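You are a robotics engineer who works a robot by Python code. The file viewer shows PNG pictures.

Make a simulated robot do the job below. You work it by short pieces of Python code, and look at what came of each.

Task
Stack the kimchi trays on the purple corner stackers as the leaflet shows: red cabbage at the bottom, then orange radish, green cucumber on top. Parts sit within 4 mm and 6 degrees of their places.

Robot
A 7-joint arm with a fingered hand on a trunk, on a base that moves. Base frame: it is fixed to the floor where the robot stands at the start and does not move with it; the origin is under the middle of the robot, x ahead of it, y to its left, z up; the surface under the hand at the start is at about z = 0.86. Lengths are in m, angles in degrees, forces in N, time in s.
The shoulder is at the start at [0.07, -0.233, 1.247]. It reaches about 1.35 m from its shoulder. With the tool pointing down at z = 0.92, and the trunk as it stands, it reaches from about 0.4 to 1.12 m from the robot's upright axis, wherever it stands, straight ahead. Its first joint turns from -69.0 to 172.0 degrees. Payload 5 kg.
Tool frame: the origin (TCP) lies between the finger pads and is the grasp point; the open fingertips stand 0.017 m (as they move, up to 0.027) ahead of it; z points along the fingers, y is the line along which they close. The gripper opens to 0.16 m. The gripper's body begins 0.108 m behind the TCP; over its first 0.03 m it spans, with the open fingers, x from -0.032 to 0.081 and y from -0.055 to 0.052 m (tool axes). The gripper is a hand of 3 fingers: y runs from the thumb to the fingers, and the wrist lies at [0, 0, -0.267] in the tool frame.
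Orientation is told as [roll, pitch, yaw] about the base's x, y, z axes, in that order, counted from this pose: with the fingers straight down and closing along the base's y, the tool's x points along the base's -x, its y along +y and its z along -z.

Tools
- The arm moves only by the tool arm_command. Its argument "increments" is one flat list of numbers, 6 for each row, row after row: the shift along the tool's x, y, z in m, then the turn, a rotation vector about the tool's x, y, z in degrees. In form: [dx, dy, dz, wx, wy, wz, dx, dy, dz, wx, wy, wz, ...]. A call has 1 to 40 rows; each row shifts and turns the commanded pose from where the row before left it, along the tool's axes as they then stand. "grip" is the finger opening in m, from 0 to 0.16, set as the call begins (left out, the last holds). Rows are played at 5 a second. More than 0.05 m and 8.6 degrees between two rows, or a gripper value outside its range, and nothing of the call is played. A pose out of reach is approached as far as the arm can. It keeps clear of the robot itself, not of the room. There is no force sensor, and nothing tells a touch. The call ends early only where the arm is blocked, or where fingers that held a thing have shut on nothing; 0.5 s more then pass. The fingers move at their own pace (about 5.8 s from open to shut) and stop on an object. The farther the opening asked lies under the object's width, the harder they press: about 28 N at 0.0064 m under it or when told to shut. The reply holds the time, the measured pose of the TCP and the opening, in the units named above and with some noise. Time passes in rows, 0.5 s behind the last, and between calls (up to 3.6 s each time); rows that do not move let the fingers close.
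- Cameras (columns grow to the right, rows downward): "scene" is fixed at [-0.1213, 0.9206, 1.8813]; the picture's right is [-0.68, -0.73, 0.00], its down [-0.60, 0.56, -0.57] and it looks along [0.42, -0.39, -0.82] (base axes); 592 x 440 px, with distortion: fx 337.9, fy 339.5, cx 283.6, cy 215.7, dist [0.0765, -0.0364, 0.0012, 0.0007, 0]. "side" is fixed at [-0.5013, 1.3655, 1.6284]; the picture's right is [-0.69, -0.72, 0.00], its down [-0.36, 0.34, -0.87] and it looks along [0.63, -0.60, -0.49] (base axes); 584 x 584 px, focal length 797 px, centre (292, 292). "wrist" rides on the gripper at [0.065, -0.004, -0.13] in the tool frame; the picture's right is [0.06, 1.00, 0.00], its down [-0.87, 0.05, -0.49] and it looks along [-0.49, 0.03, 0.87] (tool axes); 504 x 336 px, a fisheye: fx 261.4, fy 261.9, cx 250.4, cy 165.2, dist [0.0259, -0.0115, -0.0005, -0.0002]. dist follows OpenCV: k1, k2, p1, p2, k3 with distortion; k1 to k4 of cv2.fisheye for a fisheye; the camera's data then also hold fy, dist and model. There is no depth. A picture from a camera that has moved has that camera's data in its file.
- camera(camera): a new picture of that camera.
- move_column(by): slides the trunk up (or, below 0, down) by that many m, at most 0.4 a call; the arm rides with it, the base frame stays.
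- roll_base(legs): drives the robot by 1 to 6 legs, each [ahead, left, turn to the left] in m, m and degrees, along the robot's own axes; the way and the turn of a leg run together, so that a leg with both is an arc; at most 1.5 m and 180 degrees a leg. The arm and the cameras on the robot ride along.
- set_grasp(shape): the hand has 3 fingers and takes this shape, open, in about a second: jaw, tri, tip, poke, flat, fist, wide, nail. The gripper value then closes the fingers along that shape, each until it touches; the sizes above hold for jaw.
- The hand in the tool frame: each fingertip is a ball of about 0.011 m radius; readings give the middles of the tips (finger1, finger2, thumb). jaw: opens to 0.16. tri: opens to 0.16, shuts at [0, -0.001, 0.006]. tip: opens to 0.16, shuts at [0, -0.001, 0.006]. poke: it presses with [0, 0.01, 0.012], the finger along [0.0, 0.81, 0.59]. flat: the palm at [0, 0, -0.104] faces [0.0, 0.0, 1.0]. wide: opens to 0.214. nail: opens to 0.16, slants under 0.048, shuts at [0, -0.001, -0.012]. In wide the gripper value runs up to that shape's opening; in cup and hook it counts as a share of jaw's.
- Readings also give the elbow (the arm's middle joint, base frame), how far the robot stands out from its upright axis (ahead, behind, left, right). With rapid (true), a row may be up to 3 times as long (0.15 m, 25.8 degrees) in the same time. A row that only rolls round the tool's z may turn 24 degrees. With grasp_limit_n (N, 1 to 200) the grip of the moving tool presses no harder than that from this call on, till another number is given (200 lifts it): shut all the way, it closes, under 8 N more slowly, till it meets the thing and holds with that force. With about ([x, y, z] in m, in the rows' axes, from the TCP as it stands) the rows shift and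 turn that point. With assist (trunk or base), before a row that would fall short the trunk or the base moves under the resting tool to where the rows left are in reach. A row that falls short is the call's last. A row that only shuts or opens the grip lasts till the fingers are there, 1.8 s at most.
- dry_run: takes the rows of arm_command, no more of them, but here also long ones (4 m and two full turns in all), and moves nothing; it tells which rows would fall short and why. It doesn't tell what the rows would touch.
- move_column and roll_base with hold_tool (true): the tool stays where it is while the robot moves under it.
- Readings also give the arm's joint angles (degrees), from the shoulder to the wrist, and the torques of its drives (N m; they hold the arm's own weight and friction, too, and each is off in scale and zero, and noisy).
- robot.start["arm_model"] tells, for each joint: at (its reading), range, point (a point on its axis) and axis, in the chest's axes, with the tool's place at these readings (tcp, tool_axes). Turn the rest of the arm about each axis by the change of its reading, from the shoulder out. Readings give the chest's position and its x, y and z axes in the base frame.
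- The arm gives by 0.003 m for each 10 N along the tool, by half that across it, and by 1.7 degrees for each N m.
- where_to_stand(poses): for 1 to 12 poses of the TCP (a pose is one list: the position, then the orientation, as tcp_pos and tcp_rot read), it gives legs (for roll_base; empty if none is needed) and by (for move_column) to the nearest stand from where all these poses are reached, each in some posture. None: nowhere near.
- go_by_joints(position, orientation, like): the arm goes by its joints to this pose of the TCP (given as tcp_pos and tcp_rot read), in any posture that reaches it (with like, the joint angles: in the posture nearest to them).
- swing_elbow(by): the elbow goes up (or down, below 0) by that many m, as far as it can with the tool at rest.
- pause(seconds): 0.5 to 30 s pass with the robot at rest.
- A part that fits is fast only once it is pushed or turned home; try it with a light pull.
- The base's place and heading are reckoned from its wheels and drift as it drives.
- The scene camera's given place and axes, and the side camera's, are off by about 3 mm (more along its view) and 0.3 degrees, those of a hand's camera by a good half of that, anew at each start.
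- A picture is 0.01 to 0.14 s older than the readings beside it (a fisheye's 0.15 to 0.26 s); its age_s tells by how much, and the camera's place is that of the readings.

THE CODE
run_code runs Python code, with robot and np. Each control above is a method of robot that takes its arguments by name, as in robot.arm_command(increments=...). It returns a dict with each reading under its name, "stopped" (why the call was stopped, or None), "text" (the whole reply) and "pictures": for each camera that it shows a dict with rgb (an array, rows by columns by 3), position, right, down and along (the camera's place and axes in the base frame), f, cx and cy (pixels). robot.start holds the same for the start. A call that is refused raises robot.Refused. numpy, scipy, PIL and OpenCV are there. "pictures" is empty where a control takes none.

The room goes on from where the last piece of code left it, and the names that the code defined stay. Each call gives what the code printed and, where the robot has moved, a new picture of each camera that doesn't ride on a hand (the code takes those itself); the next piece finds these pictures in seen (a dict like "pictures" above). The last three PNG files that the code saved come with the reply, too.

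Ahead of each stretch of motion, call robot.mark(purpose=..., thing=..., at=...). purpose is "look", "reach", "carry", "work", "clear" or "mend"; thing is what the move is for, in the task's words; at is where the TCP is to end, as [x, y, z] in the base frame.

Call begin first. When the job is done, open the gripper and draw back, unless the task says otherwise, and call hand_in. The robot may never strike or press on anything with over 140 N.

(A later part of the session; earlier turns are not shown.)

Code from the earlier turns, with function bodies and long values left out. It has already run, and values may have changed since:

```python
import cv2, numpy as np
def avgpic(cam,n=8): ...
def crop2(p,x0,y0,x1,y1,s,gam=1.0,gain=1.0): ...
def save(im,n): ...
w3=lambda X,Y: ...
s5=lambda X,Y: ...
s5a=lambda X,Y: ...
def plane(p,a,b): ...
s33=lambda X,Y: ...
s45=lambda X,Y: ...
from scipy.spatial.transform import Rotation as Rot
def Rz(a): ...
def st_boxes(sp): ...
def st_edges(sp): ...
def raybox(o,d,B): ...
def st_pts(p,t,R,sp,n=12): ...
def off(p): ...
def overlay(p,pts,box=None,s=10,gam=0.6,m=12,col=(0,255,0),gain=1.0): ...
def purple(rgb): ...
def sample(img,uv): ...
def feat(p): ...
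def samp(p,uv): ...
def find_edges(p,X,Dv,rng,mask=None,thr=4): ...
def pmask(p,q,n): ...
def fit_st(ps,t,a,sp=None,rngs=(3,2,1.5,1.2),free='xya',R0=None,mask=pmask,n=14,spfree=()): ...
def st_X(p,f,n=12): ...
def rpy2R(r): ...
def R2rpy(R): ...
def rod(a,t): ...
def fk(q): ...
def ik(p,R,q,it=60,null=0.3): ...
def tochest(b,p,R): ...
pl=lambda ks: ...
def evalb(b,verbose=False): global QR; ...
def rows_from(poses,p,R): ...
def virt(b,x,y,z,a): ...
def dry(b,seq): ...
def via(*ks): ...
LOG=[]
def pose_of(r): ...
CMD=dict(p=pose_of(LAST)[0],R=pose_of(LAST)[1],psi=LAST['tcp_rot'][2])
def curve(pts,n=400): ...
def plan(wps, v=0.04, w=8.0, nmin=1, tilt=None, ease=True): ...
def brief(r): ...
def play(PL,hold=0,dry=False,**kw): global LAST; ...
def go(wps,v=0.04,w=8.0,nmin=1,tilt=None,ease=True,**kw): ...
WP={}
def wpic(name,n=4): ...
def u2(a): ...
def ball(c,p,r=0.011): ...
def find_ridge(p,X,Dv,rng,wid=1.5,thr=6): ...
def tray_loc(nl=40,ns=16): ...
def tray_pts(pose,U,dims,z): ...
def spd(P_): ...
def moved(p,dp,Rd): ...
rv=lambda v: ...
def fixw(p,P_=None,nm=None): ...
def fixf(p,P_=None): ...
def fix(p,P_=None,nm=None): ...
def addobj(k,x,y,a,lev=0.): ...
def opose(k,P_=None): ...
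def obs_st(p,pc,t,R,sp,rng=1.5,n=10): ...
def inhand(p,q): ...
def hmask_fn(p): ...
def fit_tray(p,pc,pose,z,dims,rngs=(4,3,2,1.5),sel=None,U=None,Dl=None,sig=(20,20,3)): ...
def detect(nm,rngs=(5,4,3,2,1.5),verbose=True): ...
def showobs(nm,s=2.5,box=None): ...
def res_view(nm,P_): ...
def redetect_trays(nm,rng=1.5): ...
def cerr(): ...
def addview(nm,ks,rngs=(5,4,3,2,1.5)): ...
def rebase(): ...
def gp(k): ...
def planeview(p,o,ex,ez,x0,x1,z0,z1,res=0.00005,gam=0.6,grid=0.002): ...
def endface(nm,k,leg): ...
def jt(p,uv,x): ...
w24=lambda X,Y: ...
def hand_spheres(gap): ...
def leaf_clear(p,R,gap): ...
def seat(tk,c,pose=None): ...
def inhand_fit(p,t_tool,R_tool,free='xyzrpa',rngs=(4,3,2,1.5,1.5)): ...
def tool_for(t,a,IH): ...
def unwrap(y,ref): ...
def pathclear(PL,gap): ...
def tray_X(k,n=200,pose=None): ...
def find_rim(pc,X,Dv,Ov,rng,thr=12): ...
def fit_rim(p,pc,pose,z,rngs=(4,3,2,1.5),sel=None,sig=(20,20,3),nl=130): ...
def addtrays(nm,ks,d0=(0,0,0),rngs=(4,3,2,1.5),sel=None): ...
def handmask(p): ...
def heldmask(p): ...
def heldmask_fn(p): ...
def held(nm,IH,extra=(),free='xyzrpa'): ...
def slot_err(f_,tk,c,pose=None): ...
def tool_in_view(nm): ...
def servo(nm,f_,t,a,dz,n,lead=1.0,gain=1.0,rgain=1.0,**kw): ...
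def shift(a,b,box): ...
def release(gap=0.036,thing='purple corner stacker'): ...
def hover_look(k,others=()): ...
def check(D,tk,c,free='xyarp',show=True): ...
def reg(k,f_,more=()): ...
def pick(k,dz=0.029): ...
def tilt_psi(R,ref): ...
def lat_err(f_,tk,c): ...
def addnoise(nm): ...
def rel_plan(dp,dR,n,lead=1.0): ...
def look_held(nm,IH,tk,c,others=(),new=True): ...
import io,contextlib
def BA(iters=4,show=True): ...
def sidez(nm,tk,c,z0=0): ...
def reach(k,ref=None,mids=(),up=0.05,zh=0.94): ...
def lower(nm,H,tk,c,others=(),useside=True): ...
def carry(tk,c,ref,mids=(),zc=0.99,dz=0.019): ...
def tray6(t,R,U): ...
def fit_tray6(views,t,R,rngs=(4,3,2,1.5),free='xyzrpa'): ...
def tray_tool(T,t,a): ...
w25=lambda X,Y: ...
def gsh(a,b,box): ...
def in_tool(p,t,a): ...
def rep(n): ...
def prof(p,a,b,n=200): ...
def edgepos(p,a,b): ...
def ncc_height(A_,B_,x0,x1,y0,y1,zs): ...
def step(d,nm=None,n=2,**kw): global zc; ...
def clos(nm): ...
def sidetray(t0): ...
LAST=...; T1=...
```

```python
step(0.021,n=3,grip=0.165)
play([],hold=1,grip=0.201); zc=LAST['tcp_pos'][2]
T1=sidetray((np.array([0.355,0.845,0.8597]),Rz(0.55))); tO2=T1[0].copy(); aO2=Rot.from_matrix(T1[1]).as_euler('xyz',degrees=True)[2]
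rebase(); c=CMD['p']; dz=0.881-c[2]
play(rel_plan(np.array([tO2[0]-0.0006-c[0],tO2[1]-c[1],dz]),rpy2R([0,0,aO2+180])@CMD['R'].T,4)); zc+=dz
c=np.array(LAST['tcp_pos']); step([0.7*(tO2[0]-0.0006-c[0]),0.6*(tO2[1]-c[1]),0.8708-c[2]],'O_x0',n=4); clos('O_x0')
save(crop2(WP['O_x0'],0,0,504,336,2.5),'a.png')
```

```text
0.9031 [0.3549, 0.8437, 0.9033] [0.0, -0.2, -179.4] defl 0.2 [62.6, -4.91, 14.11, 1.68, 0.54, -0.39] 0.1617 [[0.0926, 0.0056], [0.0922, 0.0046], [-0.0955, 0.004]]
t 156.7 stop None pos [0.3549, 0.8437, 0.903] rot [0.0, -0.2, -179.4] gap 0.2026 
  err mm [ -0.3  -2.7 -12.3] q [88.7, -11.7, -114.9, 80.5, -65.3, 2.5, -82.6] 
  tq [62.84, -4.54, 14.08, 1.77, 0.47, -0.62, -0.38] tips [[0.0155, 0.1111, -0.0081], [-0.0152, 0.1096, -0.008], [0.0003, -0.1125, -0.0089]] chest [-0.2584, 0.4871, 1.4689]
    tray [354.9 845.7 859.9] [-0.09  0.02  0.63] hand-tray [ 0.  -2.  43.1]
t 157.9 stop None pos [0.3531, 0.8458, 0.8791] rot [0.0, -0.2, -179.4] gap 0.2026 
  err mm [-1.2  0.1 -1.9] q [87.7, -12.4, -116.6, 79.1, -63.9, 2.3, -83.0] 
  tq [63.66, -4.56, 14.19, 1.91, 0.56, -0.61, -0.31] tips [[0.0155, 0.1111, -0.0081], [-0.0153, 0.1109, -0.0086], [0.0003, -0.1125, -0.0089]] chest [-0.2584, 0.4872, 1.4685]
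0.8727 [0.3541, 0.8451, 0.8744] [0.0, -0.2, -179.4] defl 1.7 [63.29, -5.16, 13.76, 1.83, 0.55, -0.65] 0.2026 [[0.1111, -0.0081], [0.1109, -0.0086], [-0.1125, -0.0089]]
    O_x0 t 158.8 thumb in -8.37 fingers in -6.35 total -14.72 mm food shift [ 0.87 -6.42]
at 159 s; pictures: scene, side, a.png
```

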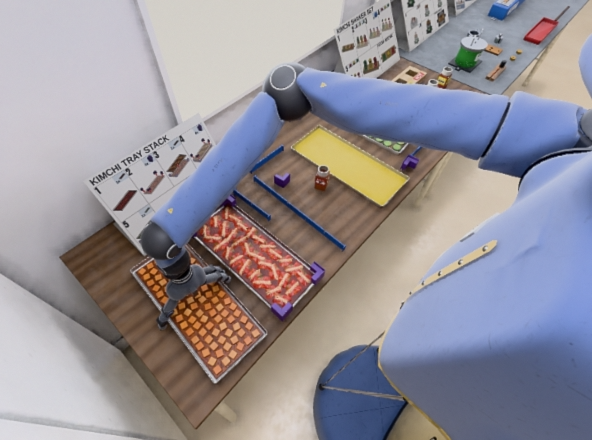

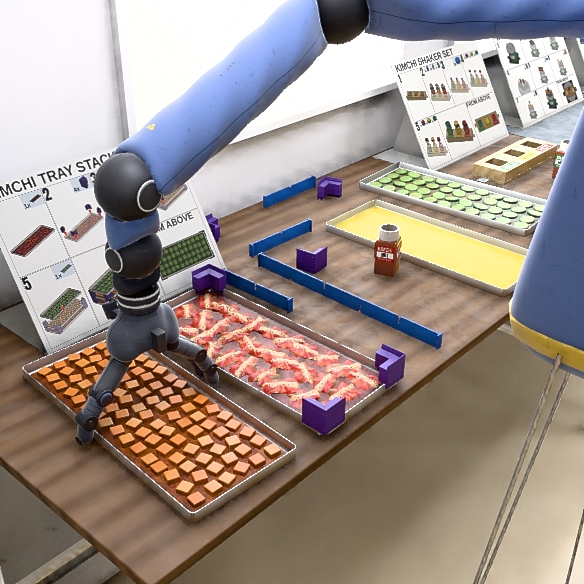

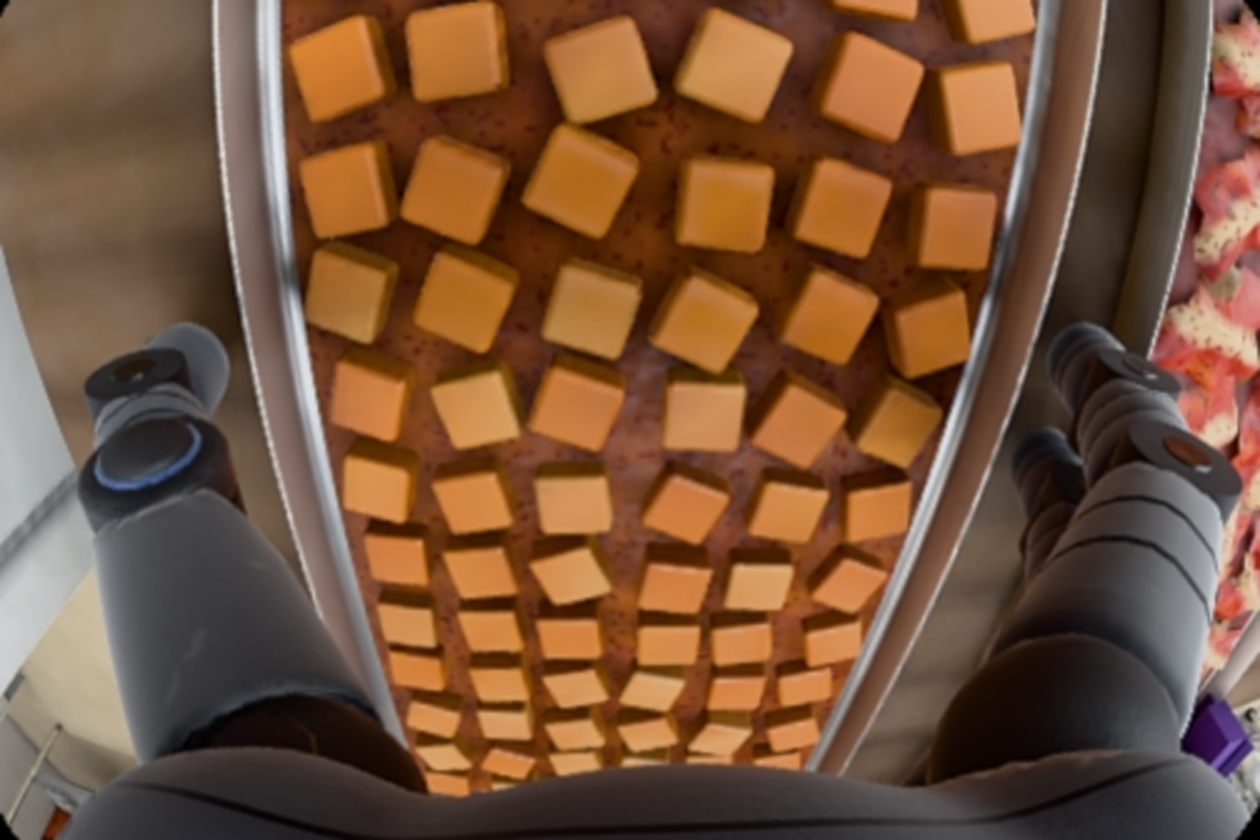

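```python
import inspect
S=avgpic('scene',4); D=avgpic('side',4); W=avgpic('wrist',4)
save(crop2(S,0,0,592,440,2),'s.png'); save(crop2(D,0,0,584,584,2),'d.png'); save(crop2(W,0,0,504,336,2),'w.png')
```

```text
at 159 s; pictures: s.png, d.png, w.png
```

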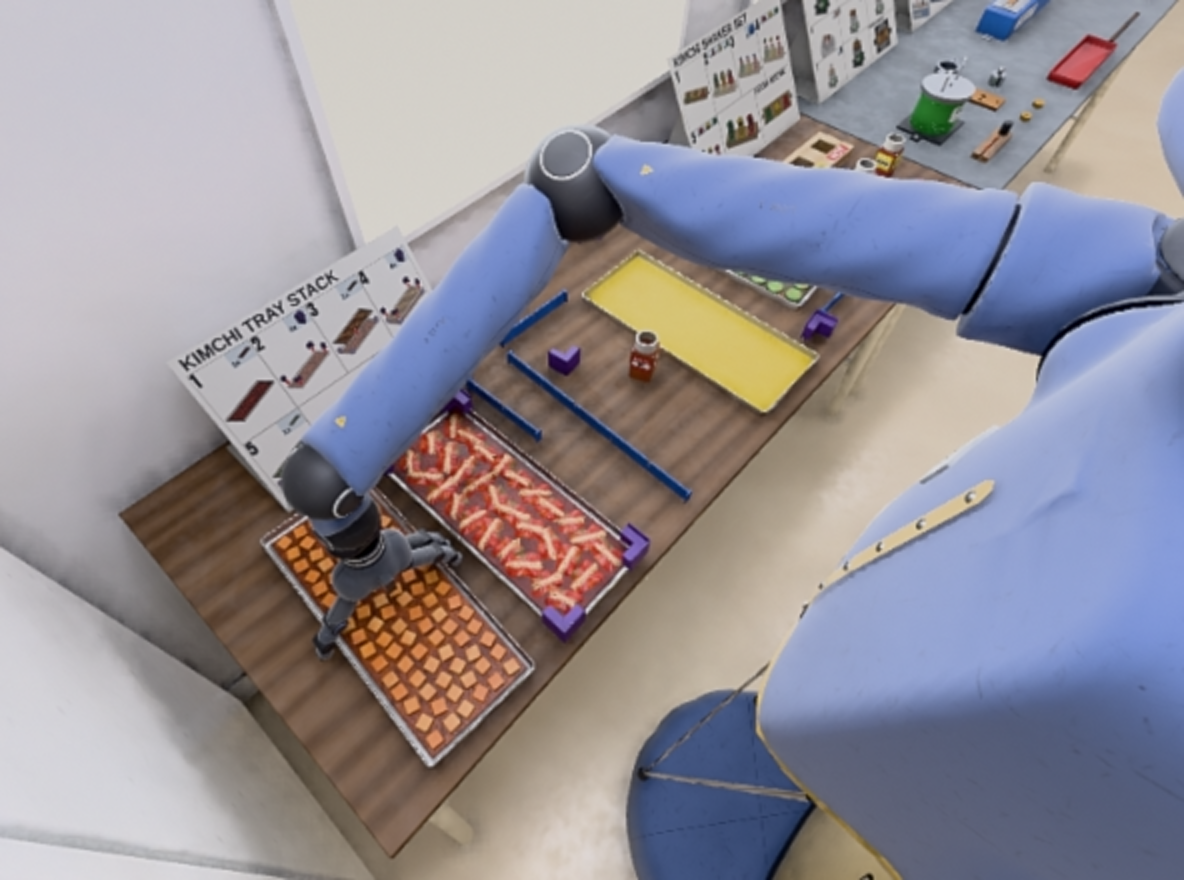

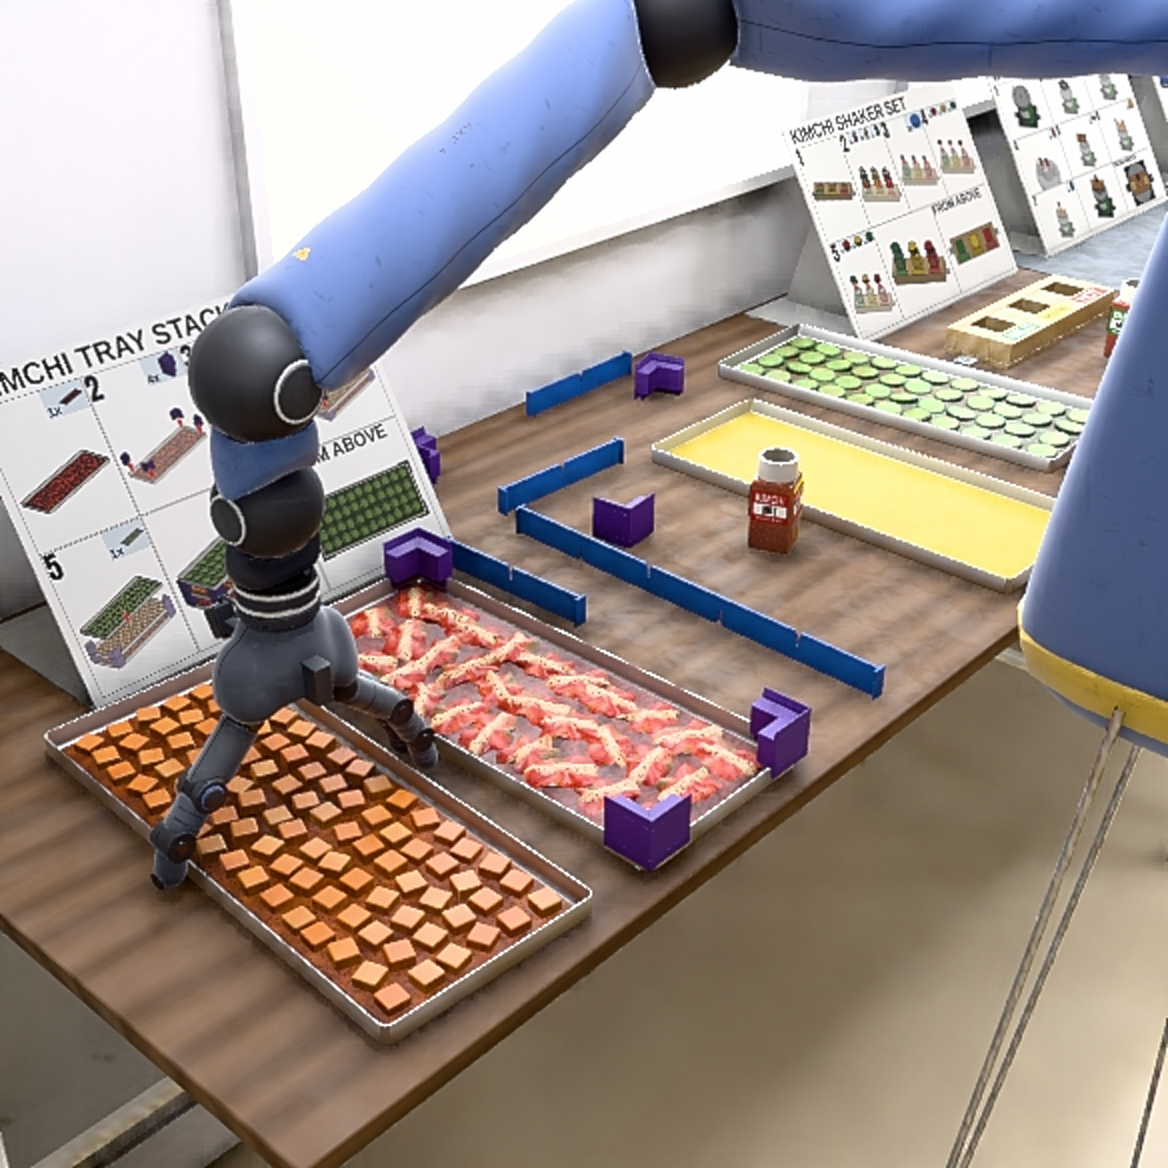

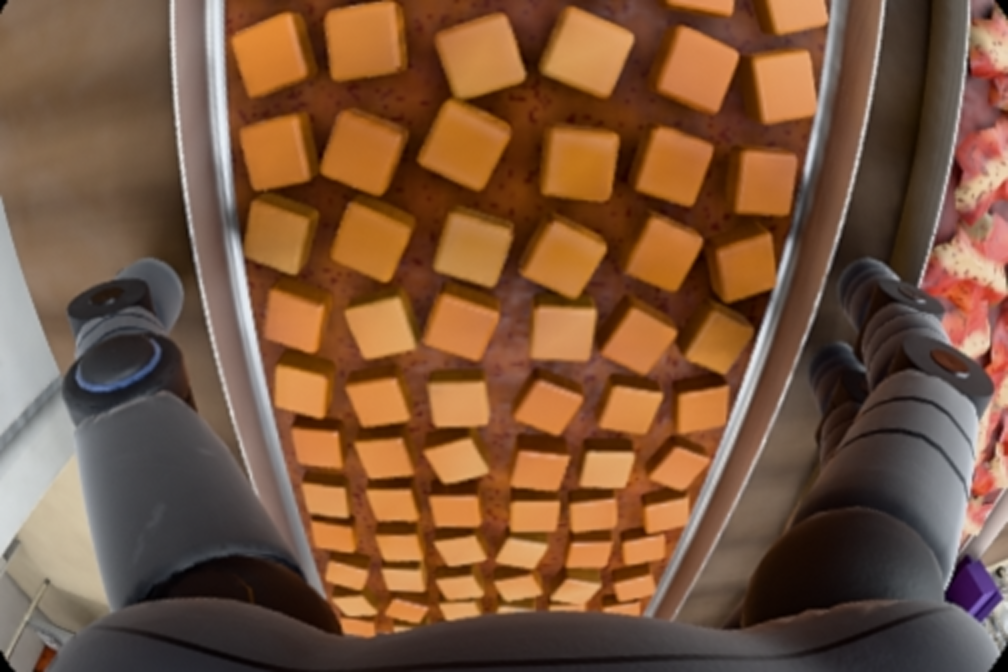

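```python
robot.mark(purpose="mend",thing="orange radish tray",at=[0.3542,0.8457,0.871])
rebase(); zc=LAST['tcp_pos'][2]
go([[0.3542,0.8457,0.8708,180.63]],nmin=2,tilt=[0,0])
wpic('O_j0',4)
r=robot.set_grasp(shape='jaw'); LAST=r; print(r['text'])
p=wpic('O_j1',6)
try: clos('O_j1')
except Exception as e: print('clos',e)
T1=sidetray(T1)
D=avgpic('side',4)
save(crop2(p,0,0,504,336,2),'w.png'); save(crop2(D,10,280,310,530,4),'d.png')
```

```text
t 159.5 stop None pos [0.3554, 0.8472, 0.8698] rot [0.0, -0.2, -179.4] gap 0.2026 
  err mm [ 1.2  1.5 -1. ] q [86.8, -12.7, -117.2, 78.0, -63.3, 2.1, -83.6] 
  tq [63.33, -5.32, 13.71, 2.09, 0.58, -0.65, -0.29] tips [[0.0155, 0.1111, -0.0081], [-0.0153, 0.1109, -0.0086], [0.0003, -0.1125, -0.0089]] chest [-0.2584, 0.4873, 1.4685]
clock: 160.4
tcp_pos: [0.3567, 0.8457, 0.8724]
tcp_rot: [-0.3, 0.2, -179.5]
finger_gap: 0.1601
shape: jaw
fingertips: [[0.0149, 0.1058, -0.0016], [-0.0154, 0.1059, -0.0014], [-0.0003, -0.1058, -0.0025]]
joint angles: [87.0, -12.6, -117.1, 78.5, -63.3, 1.7, -83.3]
joint torques: [57.75, -5.52, 12.54, 2.01, 1.21, -0.87, -0.31]
elbow: [0.3477, 0.4637, 1.4223]
trunk travel left (down, up): [-0.86, 0.08]
robot x, y, heading: [-0.2644, 0.49, 4.9]
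stands out: [0.738, 0.28, 0.426, 0.316]
chest position: [-0.2587, 0.4871, 1.4687]
chest axes: [[0.9963, 0.0859, -0.0043], [-0.0859, 0.9963, 0.0004], [0.0043, -0.0001, 1.0]]
    O_j1 t 160.4 thumb in 2.53 fingers in 3.10 total 5.62 mm food shift [ 1.37 -2.89]
    tray [354.9 845.7 859.9] [-0.11  0.02  0.63] hand-tray [ 1.8  0.  12.5]
at 160 s; pictures: scene, side, w.png, d.png
```

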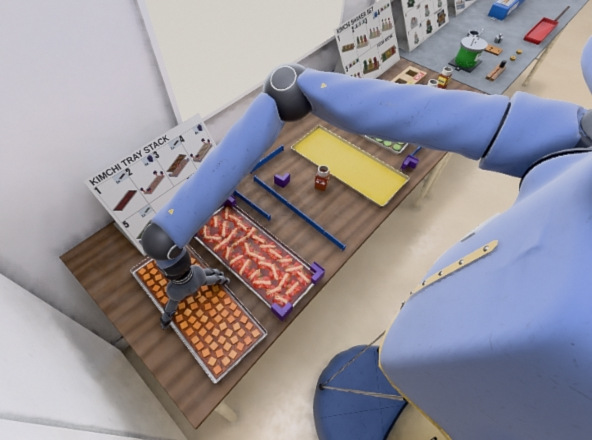

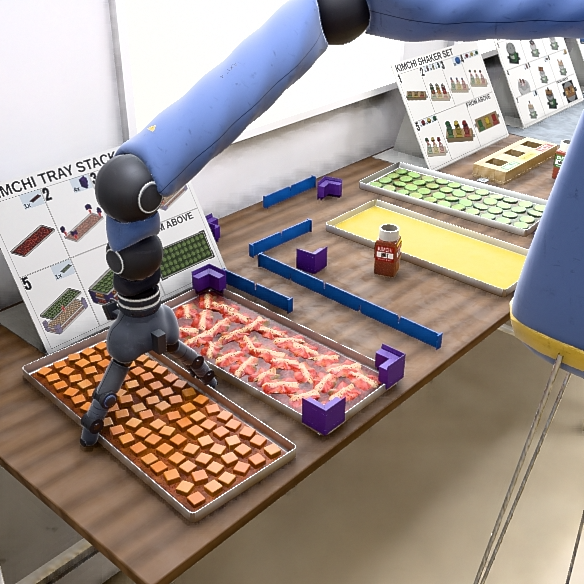

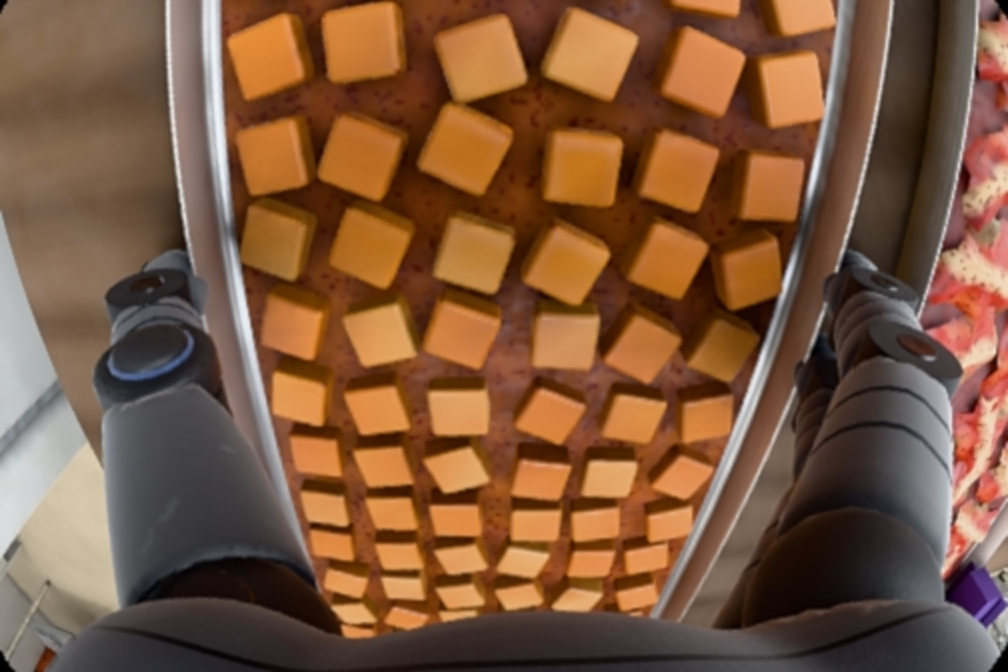

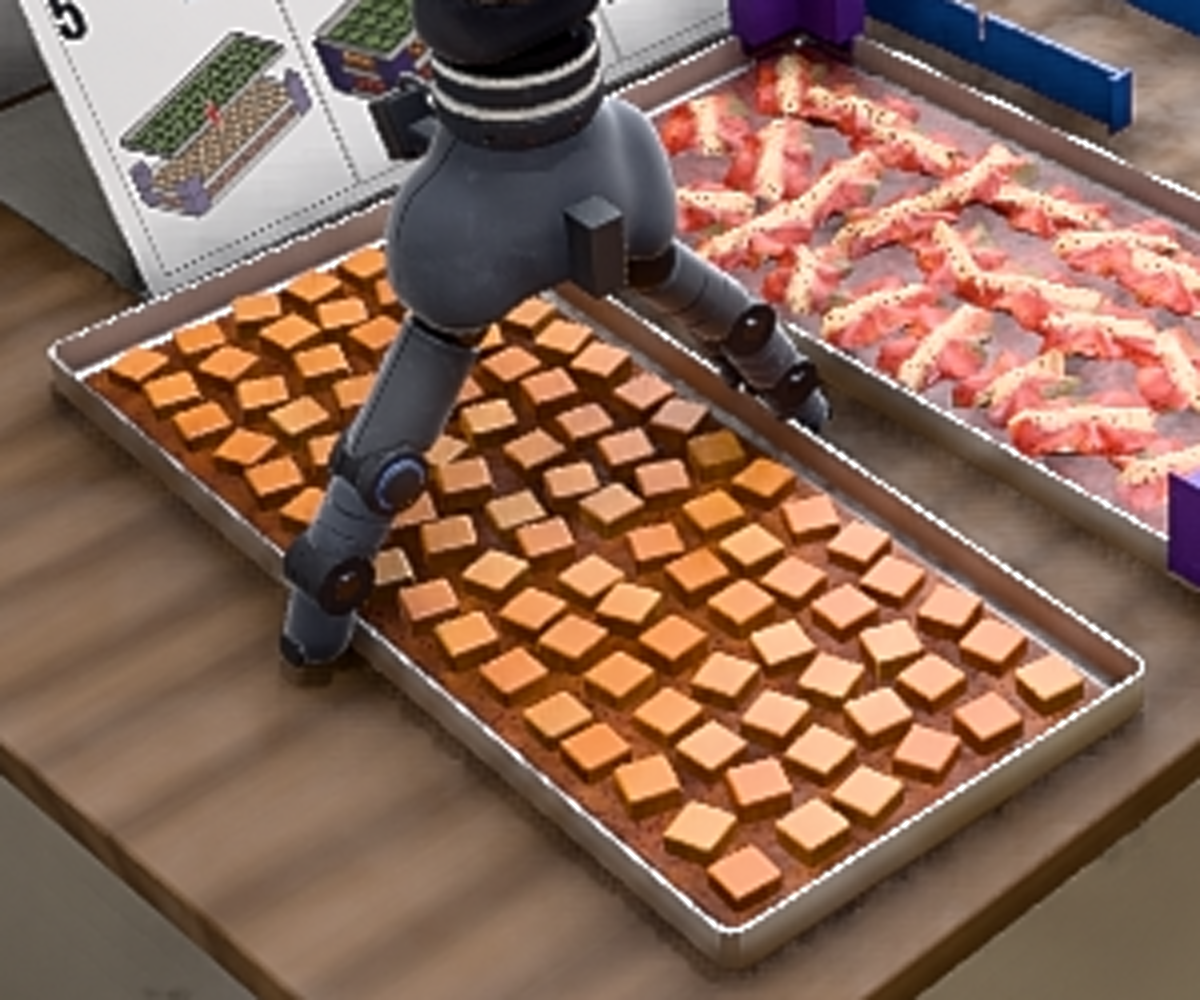

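```python
robot.mark(purpose="carry",thing="orange radish tray",at=[0.366,0.614,0.92])
zc=0.8708
print(in_tool(WP['O_j1'],None,0.63))
p=step(0.009,'O_j2',n=3)
print(in_tool(p,None,0.63))
try: clos('O_j2')
except Exception as e: print('clos',e)
T1=sidetray(T1)
a=np.hstack([crop2(WP[k],30,110,130,230,4,gam=0.6) for k in('O_g2','O_j1','O_j2')])
b=np.hstack([crop2(WP[k],385,110,485,230,4,gam=0.6) for k in('O_g2','O_j1','O_j2')])
save(np.vstack([a,b]),'w.png')
```

```text
(array([-0.03, -1.17, 12.44]), array([-2.01, -0.77,  0.83]))
0.8798 [0.3554, 0.8465, 0.8779] [-0.5, 0.3, -179.5] defl -1.9 [65.97, -7.01, 15.92, 1.46, 1.29, -0.67] 0.1601 [[0.1015, 0.0015], [0.1014, 0.0015], [-0.1074, -0.0027]]
(array([-0.08, -2.66, 19.24]), array([ 0.77, 12.79,  8.68]))
    O_j2 t 161.5 thumb in 3.42 fingers in 8.27 total 11.70 mm food shift [-3.84 -6.18]
    tray [354.5 849.7 859.7] [-0.12  0.02  0.58] hand-tray [ 0.9 -3.2 18.2]
at 162 s; pictures: scene, side, w.png
```

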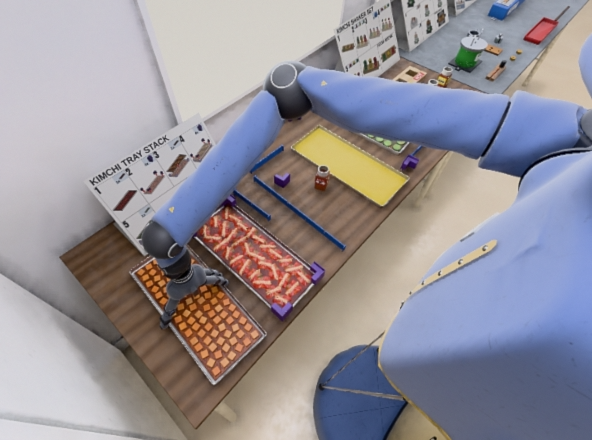

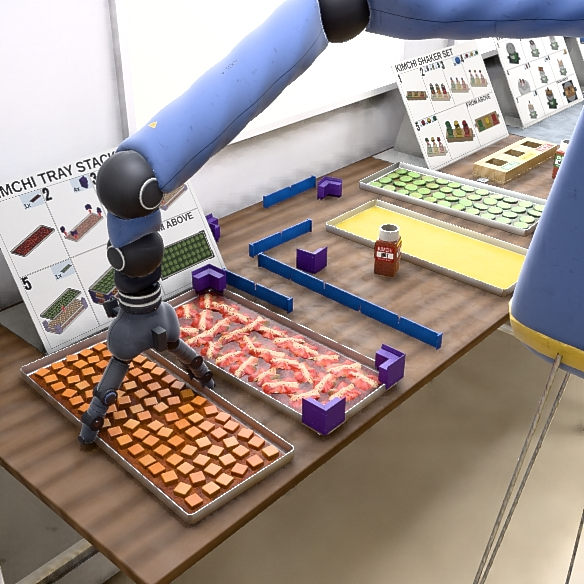

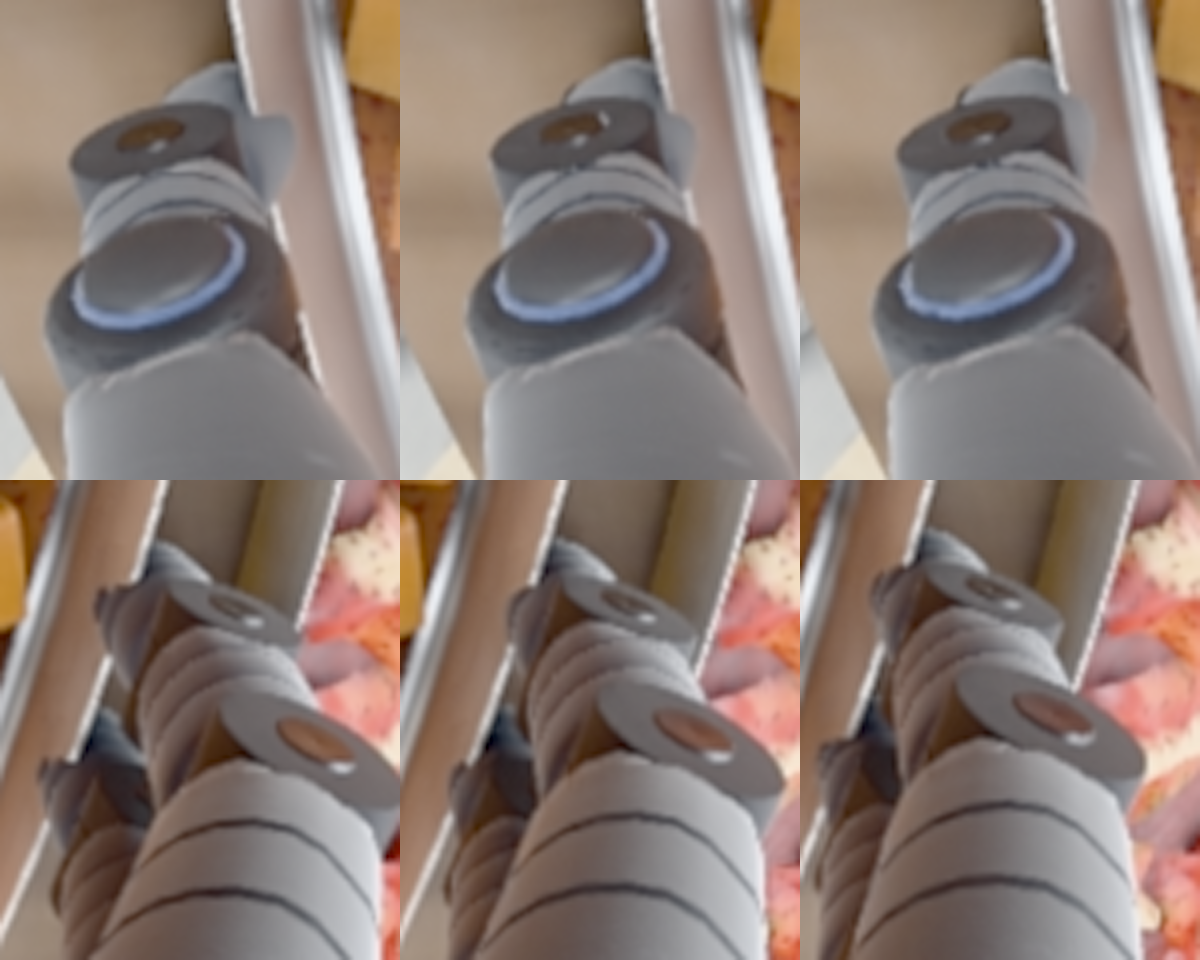

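```python
ks=[k for k in WP if k.startswith('O_')]
print(ks)
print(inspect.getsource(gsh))
def tof(p):
    for r,c in LOG:
        if np.allclose(r['tcp_pos'],p['tp'],atol=1e-6) and np.allclose(r['fingertips'],p['tips'],atol=1e-6): return r['clock'],r['joint torques'][0]
    return None,None
for k in ks:
    p=WP[k]
    try:
        r=WP['O_g2']; th=gsh(r,p,(52,136,84,150)); f=gsh(r,p,(432,180,476,225)); fd=gsh(WP['O_g'],p,(200,100,300,190))
        print(k,tof(p),np.round(p['tp'],4),'th',th,'f',f,'tot %.2f'%(th[0]*0.59-f[0]*0.87),'food',fd,np.round(p['tips'][:,1:].ravel()*1e3,1))
    except Exception as e: print(k,tof(p),np.round(p['tp'],4),'--')
```

```text
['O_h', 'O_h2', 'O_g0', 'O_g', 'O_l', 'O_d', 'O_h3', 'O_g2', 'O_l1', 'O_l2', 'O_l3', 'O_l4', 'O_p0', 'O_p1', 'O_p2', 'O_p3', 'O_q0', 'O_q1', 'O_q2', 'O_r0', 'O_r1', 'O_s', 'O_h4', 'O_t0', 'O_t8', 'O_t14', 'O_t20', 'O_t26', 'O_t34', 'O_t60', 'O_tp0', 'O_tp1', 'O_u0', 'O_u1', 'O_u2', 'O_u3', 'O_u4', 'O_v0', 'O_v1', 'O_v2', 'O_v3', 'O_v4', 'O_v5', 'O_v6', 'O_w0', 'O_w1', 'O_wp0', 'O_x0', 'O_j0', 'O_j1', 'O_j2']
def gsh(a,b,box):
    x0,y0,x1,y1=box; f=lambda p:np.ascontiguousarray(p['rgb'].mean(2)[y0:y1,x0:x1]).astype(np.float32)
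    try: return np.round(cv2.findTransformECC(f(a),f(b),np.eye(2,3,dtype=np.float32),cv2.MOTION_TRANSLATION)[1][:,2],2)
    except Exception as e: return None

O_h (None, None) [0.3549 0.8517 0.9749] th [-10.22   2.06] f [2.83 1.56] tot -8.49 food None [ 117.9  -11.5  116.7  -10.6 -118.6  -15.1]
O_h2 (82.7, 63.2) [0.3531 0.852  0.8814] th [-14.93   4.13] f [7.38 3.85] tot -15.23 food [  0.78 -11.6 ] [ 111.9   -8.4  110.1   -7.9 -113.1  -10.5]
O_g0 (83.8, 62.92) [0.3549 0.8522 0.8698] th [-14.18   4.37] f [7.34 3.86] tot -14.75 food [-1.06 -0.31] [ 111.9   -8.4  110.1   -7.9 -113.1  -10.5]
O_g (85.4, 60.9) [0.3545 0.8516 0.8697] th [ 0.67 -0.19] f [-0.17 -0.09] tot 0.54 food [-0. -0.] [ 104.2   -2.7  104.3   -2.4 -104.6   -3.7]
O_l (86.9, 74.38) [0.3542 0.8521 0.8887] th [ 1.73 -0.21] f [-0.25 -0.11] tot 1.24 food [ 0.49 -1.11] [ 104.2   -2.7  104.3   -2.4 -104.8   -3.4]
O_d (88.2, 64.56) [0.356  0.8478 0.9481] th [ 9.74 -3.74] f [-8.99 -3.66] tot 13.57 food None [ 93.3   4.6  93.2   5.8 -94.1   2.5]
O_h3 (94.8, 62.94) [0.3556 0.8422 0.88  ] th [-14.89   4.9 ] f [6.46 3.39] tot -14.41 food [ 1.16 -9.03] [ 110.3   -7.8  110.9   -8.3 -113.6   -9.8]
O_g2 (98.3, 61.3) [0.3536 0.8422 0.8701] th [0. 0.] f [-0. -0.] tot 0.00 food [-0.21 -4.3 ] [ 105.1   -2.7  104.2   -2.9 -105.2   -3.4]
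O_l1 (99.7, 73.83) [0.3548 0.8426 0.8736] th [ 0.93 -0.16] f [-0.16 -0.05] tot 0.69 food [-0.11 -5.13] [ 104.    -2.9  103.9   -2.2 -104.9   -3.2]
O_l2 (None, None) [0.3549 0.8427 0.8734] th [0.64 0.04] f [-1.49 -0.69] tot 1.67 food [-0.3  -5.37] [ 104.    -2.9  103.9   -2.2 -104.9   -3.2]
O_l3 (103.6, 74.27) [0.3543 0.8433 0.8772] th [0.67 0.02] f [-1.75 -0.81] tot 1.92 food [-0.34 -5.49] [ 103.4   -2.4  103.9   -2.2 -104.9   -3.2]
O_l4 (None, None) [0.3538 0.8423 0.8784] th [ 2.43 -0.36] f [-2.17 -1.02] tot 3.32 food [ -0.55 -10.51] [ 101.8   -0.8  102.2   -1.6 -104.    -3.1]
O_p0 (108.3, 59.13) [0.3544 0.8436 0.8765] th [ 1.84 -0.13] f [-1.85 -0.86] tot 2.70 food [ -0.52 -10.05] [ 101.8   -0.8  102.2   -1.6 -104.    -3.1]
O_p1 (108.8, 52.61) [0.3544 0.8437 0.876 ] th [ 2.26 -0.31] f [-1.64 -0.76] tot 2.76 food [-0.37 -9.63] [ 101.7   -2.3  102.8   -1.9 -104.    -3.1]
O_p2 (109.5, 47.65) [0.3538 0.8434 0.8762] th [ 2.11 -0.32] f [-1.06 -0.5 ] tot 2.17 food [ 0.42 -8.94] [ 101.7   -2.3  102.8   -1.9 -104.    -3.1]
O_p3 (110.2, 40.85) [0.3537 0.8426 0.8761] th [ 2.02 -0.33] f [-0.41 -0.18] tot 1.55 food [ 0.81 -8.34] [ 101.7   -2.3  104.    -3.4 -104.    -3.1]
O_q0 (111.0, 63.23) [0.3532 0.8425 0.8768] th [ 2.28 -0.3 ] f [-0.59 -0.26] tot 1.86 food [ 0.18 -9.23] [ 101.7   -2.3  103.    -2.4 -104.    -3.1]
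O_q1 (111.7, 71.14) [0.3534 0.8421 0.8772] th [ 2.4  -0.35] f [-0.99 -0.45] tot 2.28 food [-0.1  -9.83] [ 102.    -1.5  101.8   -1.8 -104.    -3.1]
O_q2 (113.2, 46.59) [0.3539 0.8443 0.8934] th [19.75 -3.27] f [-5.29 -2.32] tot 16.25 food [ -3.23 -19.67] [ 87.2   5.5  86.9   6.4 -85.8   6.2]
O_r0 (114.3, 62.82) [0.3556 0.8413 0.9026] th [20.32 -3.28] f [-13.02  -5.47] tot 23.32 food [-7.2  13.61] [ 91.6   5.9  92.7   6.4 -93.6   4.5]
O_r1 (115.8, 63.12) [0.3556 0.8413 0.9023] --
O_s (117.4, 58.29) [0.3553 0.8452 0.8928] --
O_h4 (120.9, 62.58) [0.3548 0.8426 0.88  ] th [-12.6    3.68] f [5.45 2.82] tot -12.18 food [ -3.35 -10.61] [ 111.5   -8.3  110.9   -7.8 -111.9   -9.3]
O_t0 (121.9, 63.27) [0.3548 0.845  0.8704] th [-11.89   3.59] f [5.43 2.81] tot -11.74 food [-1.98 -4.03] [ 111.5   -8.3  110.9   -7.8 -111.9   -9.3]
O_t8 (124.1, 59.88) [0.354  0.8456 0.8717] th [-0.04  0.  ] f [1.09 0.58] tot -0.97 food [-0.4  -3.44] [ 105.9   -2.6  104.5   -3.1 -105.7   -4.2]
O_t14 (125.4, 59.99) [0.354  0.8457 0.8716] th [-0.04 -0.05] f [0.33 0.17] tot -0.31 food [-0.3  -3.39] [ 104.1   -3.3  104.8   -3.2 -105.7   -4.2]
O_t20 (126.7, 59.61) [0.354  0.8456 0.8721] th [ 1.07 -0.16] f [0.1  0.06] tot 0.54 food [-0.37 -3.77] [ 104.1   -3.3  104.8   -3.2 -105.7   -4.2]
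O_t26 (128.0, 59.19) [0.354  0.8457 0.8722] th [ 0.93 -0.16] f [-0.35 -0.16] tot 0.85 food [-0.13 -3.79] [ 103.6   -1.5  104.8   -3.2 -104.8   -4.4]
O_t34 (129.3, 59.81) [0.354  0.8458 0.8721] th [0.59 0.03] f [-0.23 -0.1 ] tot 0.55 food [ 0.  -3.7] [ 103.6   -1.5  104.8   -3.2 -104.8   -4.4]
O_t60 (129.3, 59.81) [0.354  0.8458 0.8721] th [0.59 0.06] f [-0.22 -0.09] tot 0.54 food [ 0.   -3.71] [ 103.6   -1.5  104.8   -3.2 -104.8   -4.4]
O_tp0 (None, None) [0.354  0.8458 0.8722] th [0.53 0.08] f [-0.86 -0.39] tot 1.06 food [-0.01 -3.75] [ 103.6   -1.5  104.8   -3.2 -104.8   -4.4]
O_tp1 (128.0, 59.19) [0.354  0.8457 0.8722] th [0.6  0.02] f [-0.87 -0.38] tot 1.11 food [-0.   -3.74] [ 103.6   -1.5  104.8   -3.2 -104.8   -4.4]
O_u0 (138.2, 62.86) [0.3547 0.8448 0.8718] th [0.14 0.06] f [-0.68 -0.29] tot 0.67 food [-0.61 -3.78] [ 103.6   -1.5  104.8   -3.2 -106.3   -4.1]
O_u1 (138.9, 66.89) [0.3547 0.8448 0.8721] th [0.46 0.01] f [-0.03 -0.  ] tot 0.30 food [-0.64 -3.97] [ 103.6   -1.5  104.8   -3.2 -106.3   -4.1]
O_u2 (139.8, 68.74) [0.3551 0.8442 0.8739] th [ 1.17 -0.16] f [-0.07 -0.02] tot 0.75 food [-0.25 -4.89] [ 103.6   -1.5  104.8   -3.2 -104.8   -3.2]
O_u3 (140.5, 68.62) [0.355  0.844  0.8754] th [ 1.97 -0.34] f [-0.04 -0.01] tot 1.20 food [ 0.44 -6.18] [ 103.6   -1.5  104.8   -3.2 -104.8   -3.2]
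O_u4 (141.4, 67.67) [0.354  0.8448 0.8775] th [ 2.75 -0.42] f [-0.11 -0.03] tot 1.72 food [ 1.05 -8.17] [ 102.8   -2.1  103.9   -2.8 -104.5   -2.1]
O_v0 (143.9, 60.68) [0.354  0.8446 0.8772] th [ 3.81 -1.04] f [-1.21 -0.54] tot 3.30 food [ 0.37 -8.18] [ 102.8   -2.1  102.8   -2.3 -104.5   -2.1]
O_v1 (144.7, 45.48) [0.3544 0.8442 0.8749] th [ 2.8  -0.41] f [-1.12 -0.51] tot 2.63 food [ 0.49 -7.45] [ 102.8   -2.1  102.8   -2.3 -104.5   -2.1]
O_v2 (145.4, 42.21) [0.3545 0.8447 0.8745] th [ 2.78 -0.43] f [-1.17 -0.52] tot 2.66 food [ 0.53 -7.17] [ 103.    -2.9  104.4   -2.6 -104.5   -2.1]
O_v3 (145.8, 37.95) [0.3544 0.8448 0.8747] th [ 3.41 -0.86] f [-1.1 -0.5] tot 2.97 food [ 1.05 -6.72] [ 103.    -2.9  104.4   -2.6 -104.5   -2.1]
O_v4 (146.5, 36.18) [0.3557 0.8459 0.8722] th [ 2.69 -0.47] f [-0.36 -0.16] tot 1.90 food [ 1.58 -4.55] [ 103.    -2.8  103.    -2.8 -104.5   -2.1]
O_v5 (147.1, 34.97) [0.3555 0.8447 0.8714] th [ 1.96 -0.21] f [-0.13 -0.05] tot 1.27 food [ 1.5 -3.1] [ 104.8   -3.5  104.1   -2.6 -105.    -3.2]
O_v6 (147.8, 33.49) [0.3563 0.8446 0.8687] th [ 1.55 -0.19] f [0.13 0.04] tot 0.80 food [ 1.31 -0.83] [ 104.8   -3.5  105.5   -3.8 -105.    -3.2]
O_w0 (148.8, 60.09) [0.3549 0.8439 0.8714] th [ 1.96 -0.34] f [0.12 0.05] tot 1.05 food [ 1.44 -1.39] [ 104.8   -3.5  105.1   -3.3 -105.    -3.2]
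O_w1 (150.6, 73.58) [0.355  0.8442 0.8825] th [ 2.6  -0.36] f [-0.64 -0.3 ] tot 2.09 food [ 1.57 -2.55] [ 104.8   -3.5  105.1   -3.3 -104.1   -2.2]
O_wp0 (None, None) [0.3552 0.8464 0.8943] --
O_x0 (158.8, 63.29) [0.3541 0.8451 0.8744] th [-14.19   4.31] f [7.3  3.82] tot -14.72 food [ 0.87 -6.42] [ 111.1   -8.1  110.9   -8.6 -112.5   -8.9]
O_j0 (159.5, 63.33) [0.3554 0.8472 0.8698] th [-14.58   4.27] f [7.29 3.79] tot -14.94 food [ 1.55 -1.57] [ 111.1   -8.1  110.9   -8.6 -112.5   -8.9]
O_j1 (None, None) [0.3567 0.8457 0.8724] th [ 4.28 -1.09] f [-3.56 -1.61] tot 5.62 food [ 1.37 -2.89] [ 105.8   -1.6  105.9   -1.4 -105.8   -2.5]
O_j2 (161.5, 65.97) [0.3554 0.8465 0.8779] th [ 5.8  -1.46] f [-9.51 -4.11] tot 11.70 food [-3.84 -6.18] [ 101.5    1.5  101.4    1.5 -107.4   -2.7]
at 162 s; pictures: none, as the robot has not moved
```

```python
r=robot.camera(camera='wrist'); print(r['text'])
p=wpic('O_j3',8); clos('O_j3'); T1=sidetray(T1)
D=avgpic('side',12); S=avgpic('scene',12)
save(crop2(D,60,330,240,460,7,gam=0.7),'d.png'); save(crop2(S,140,250,245,340,10,gam=0.7),'s.png')
```

```text
taken
    O_j3 t 161.5 thumb in 3.42 fingers in 8.27 total 11.70 mm food shift [-3.84 -6.18]
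    tray [354.6 849.7 859.7] [-0.13  0.02  0.58] hand-tray [ 0.8 -3.2 18.2]
at 162 s; pictures: d.png, s.png
```

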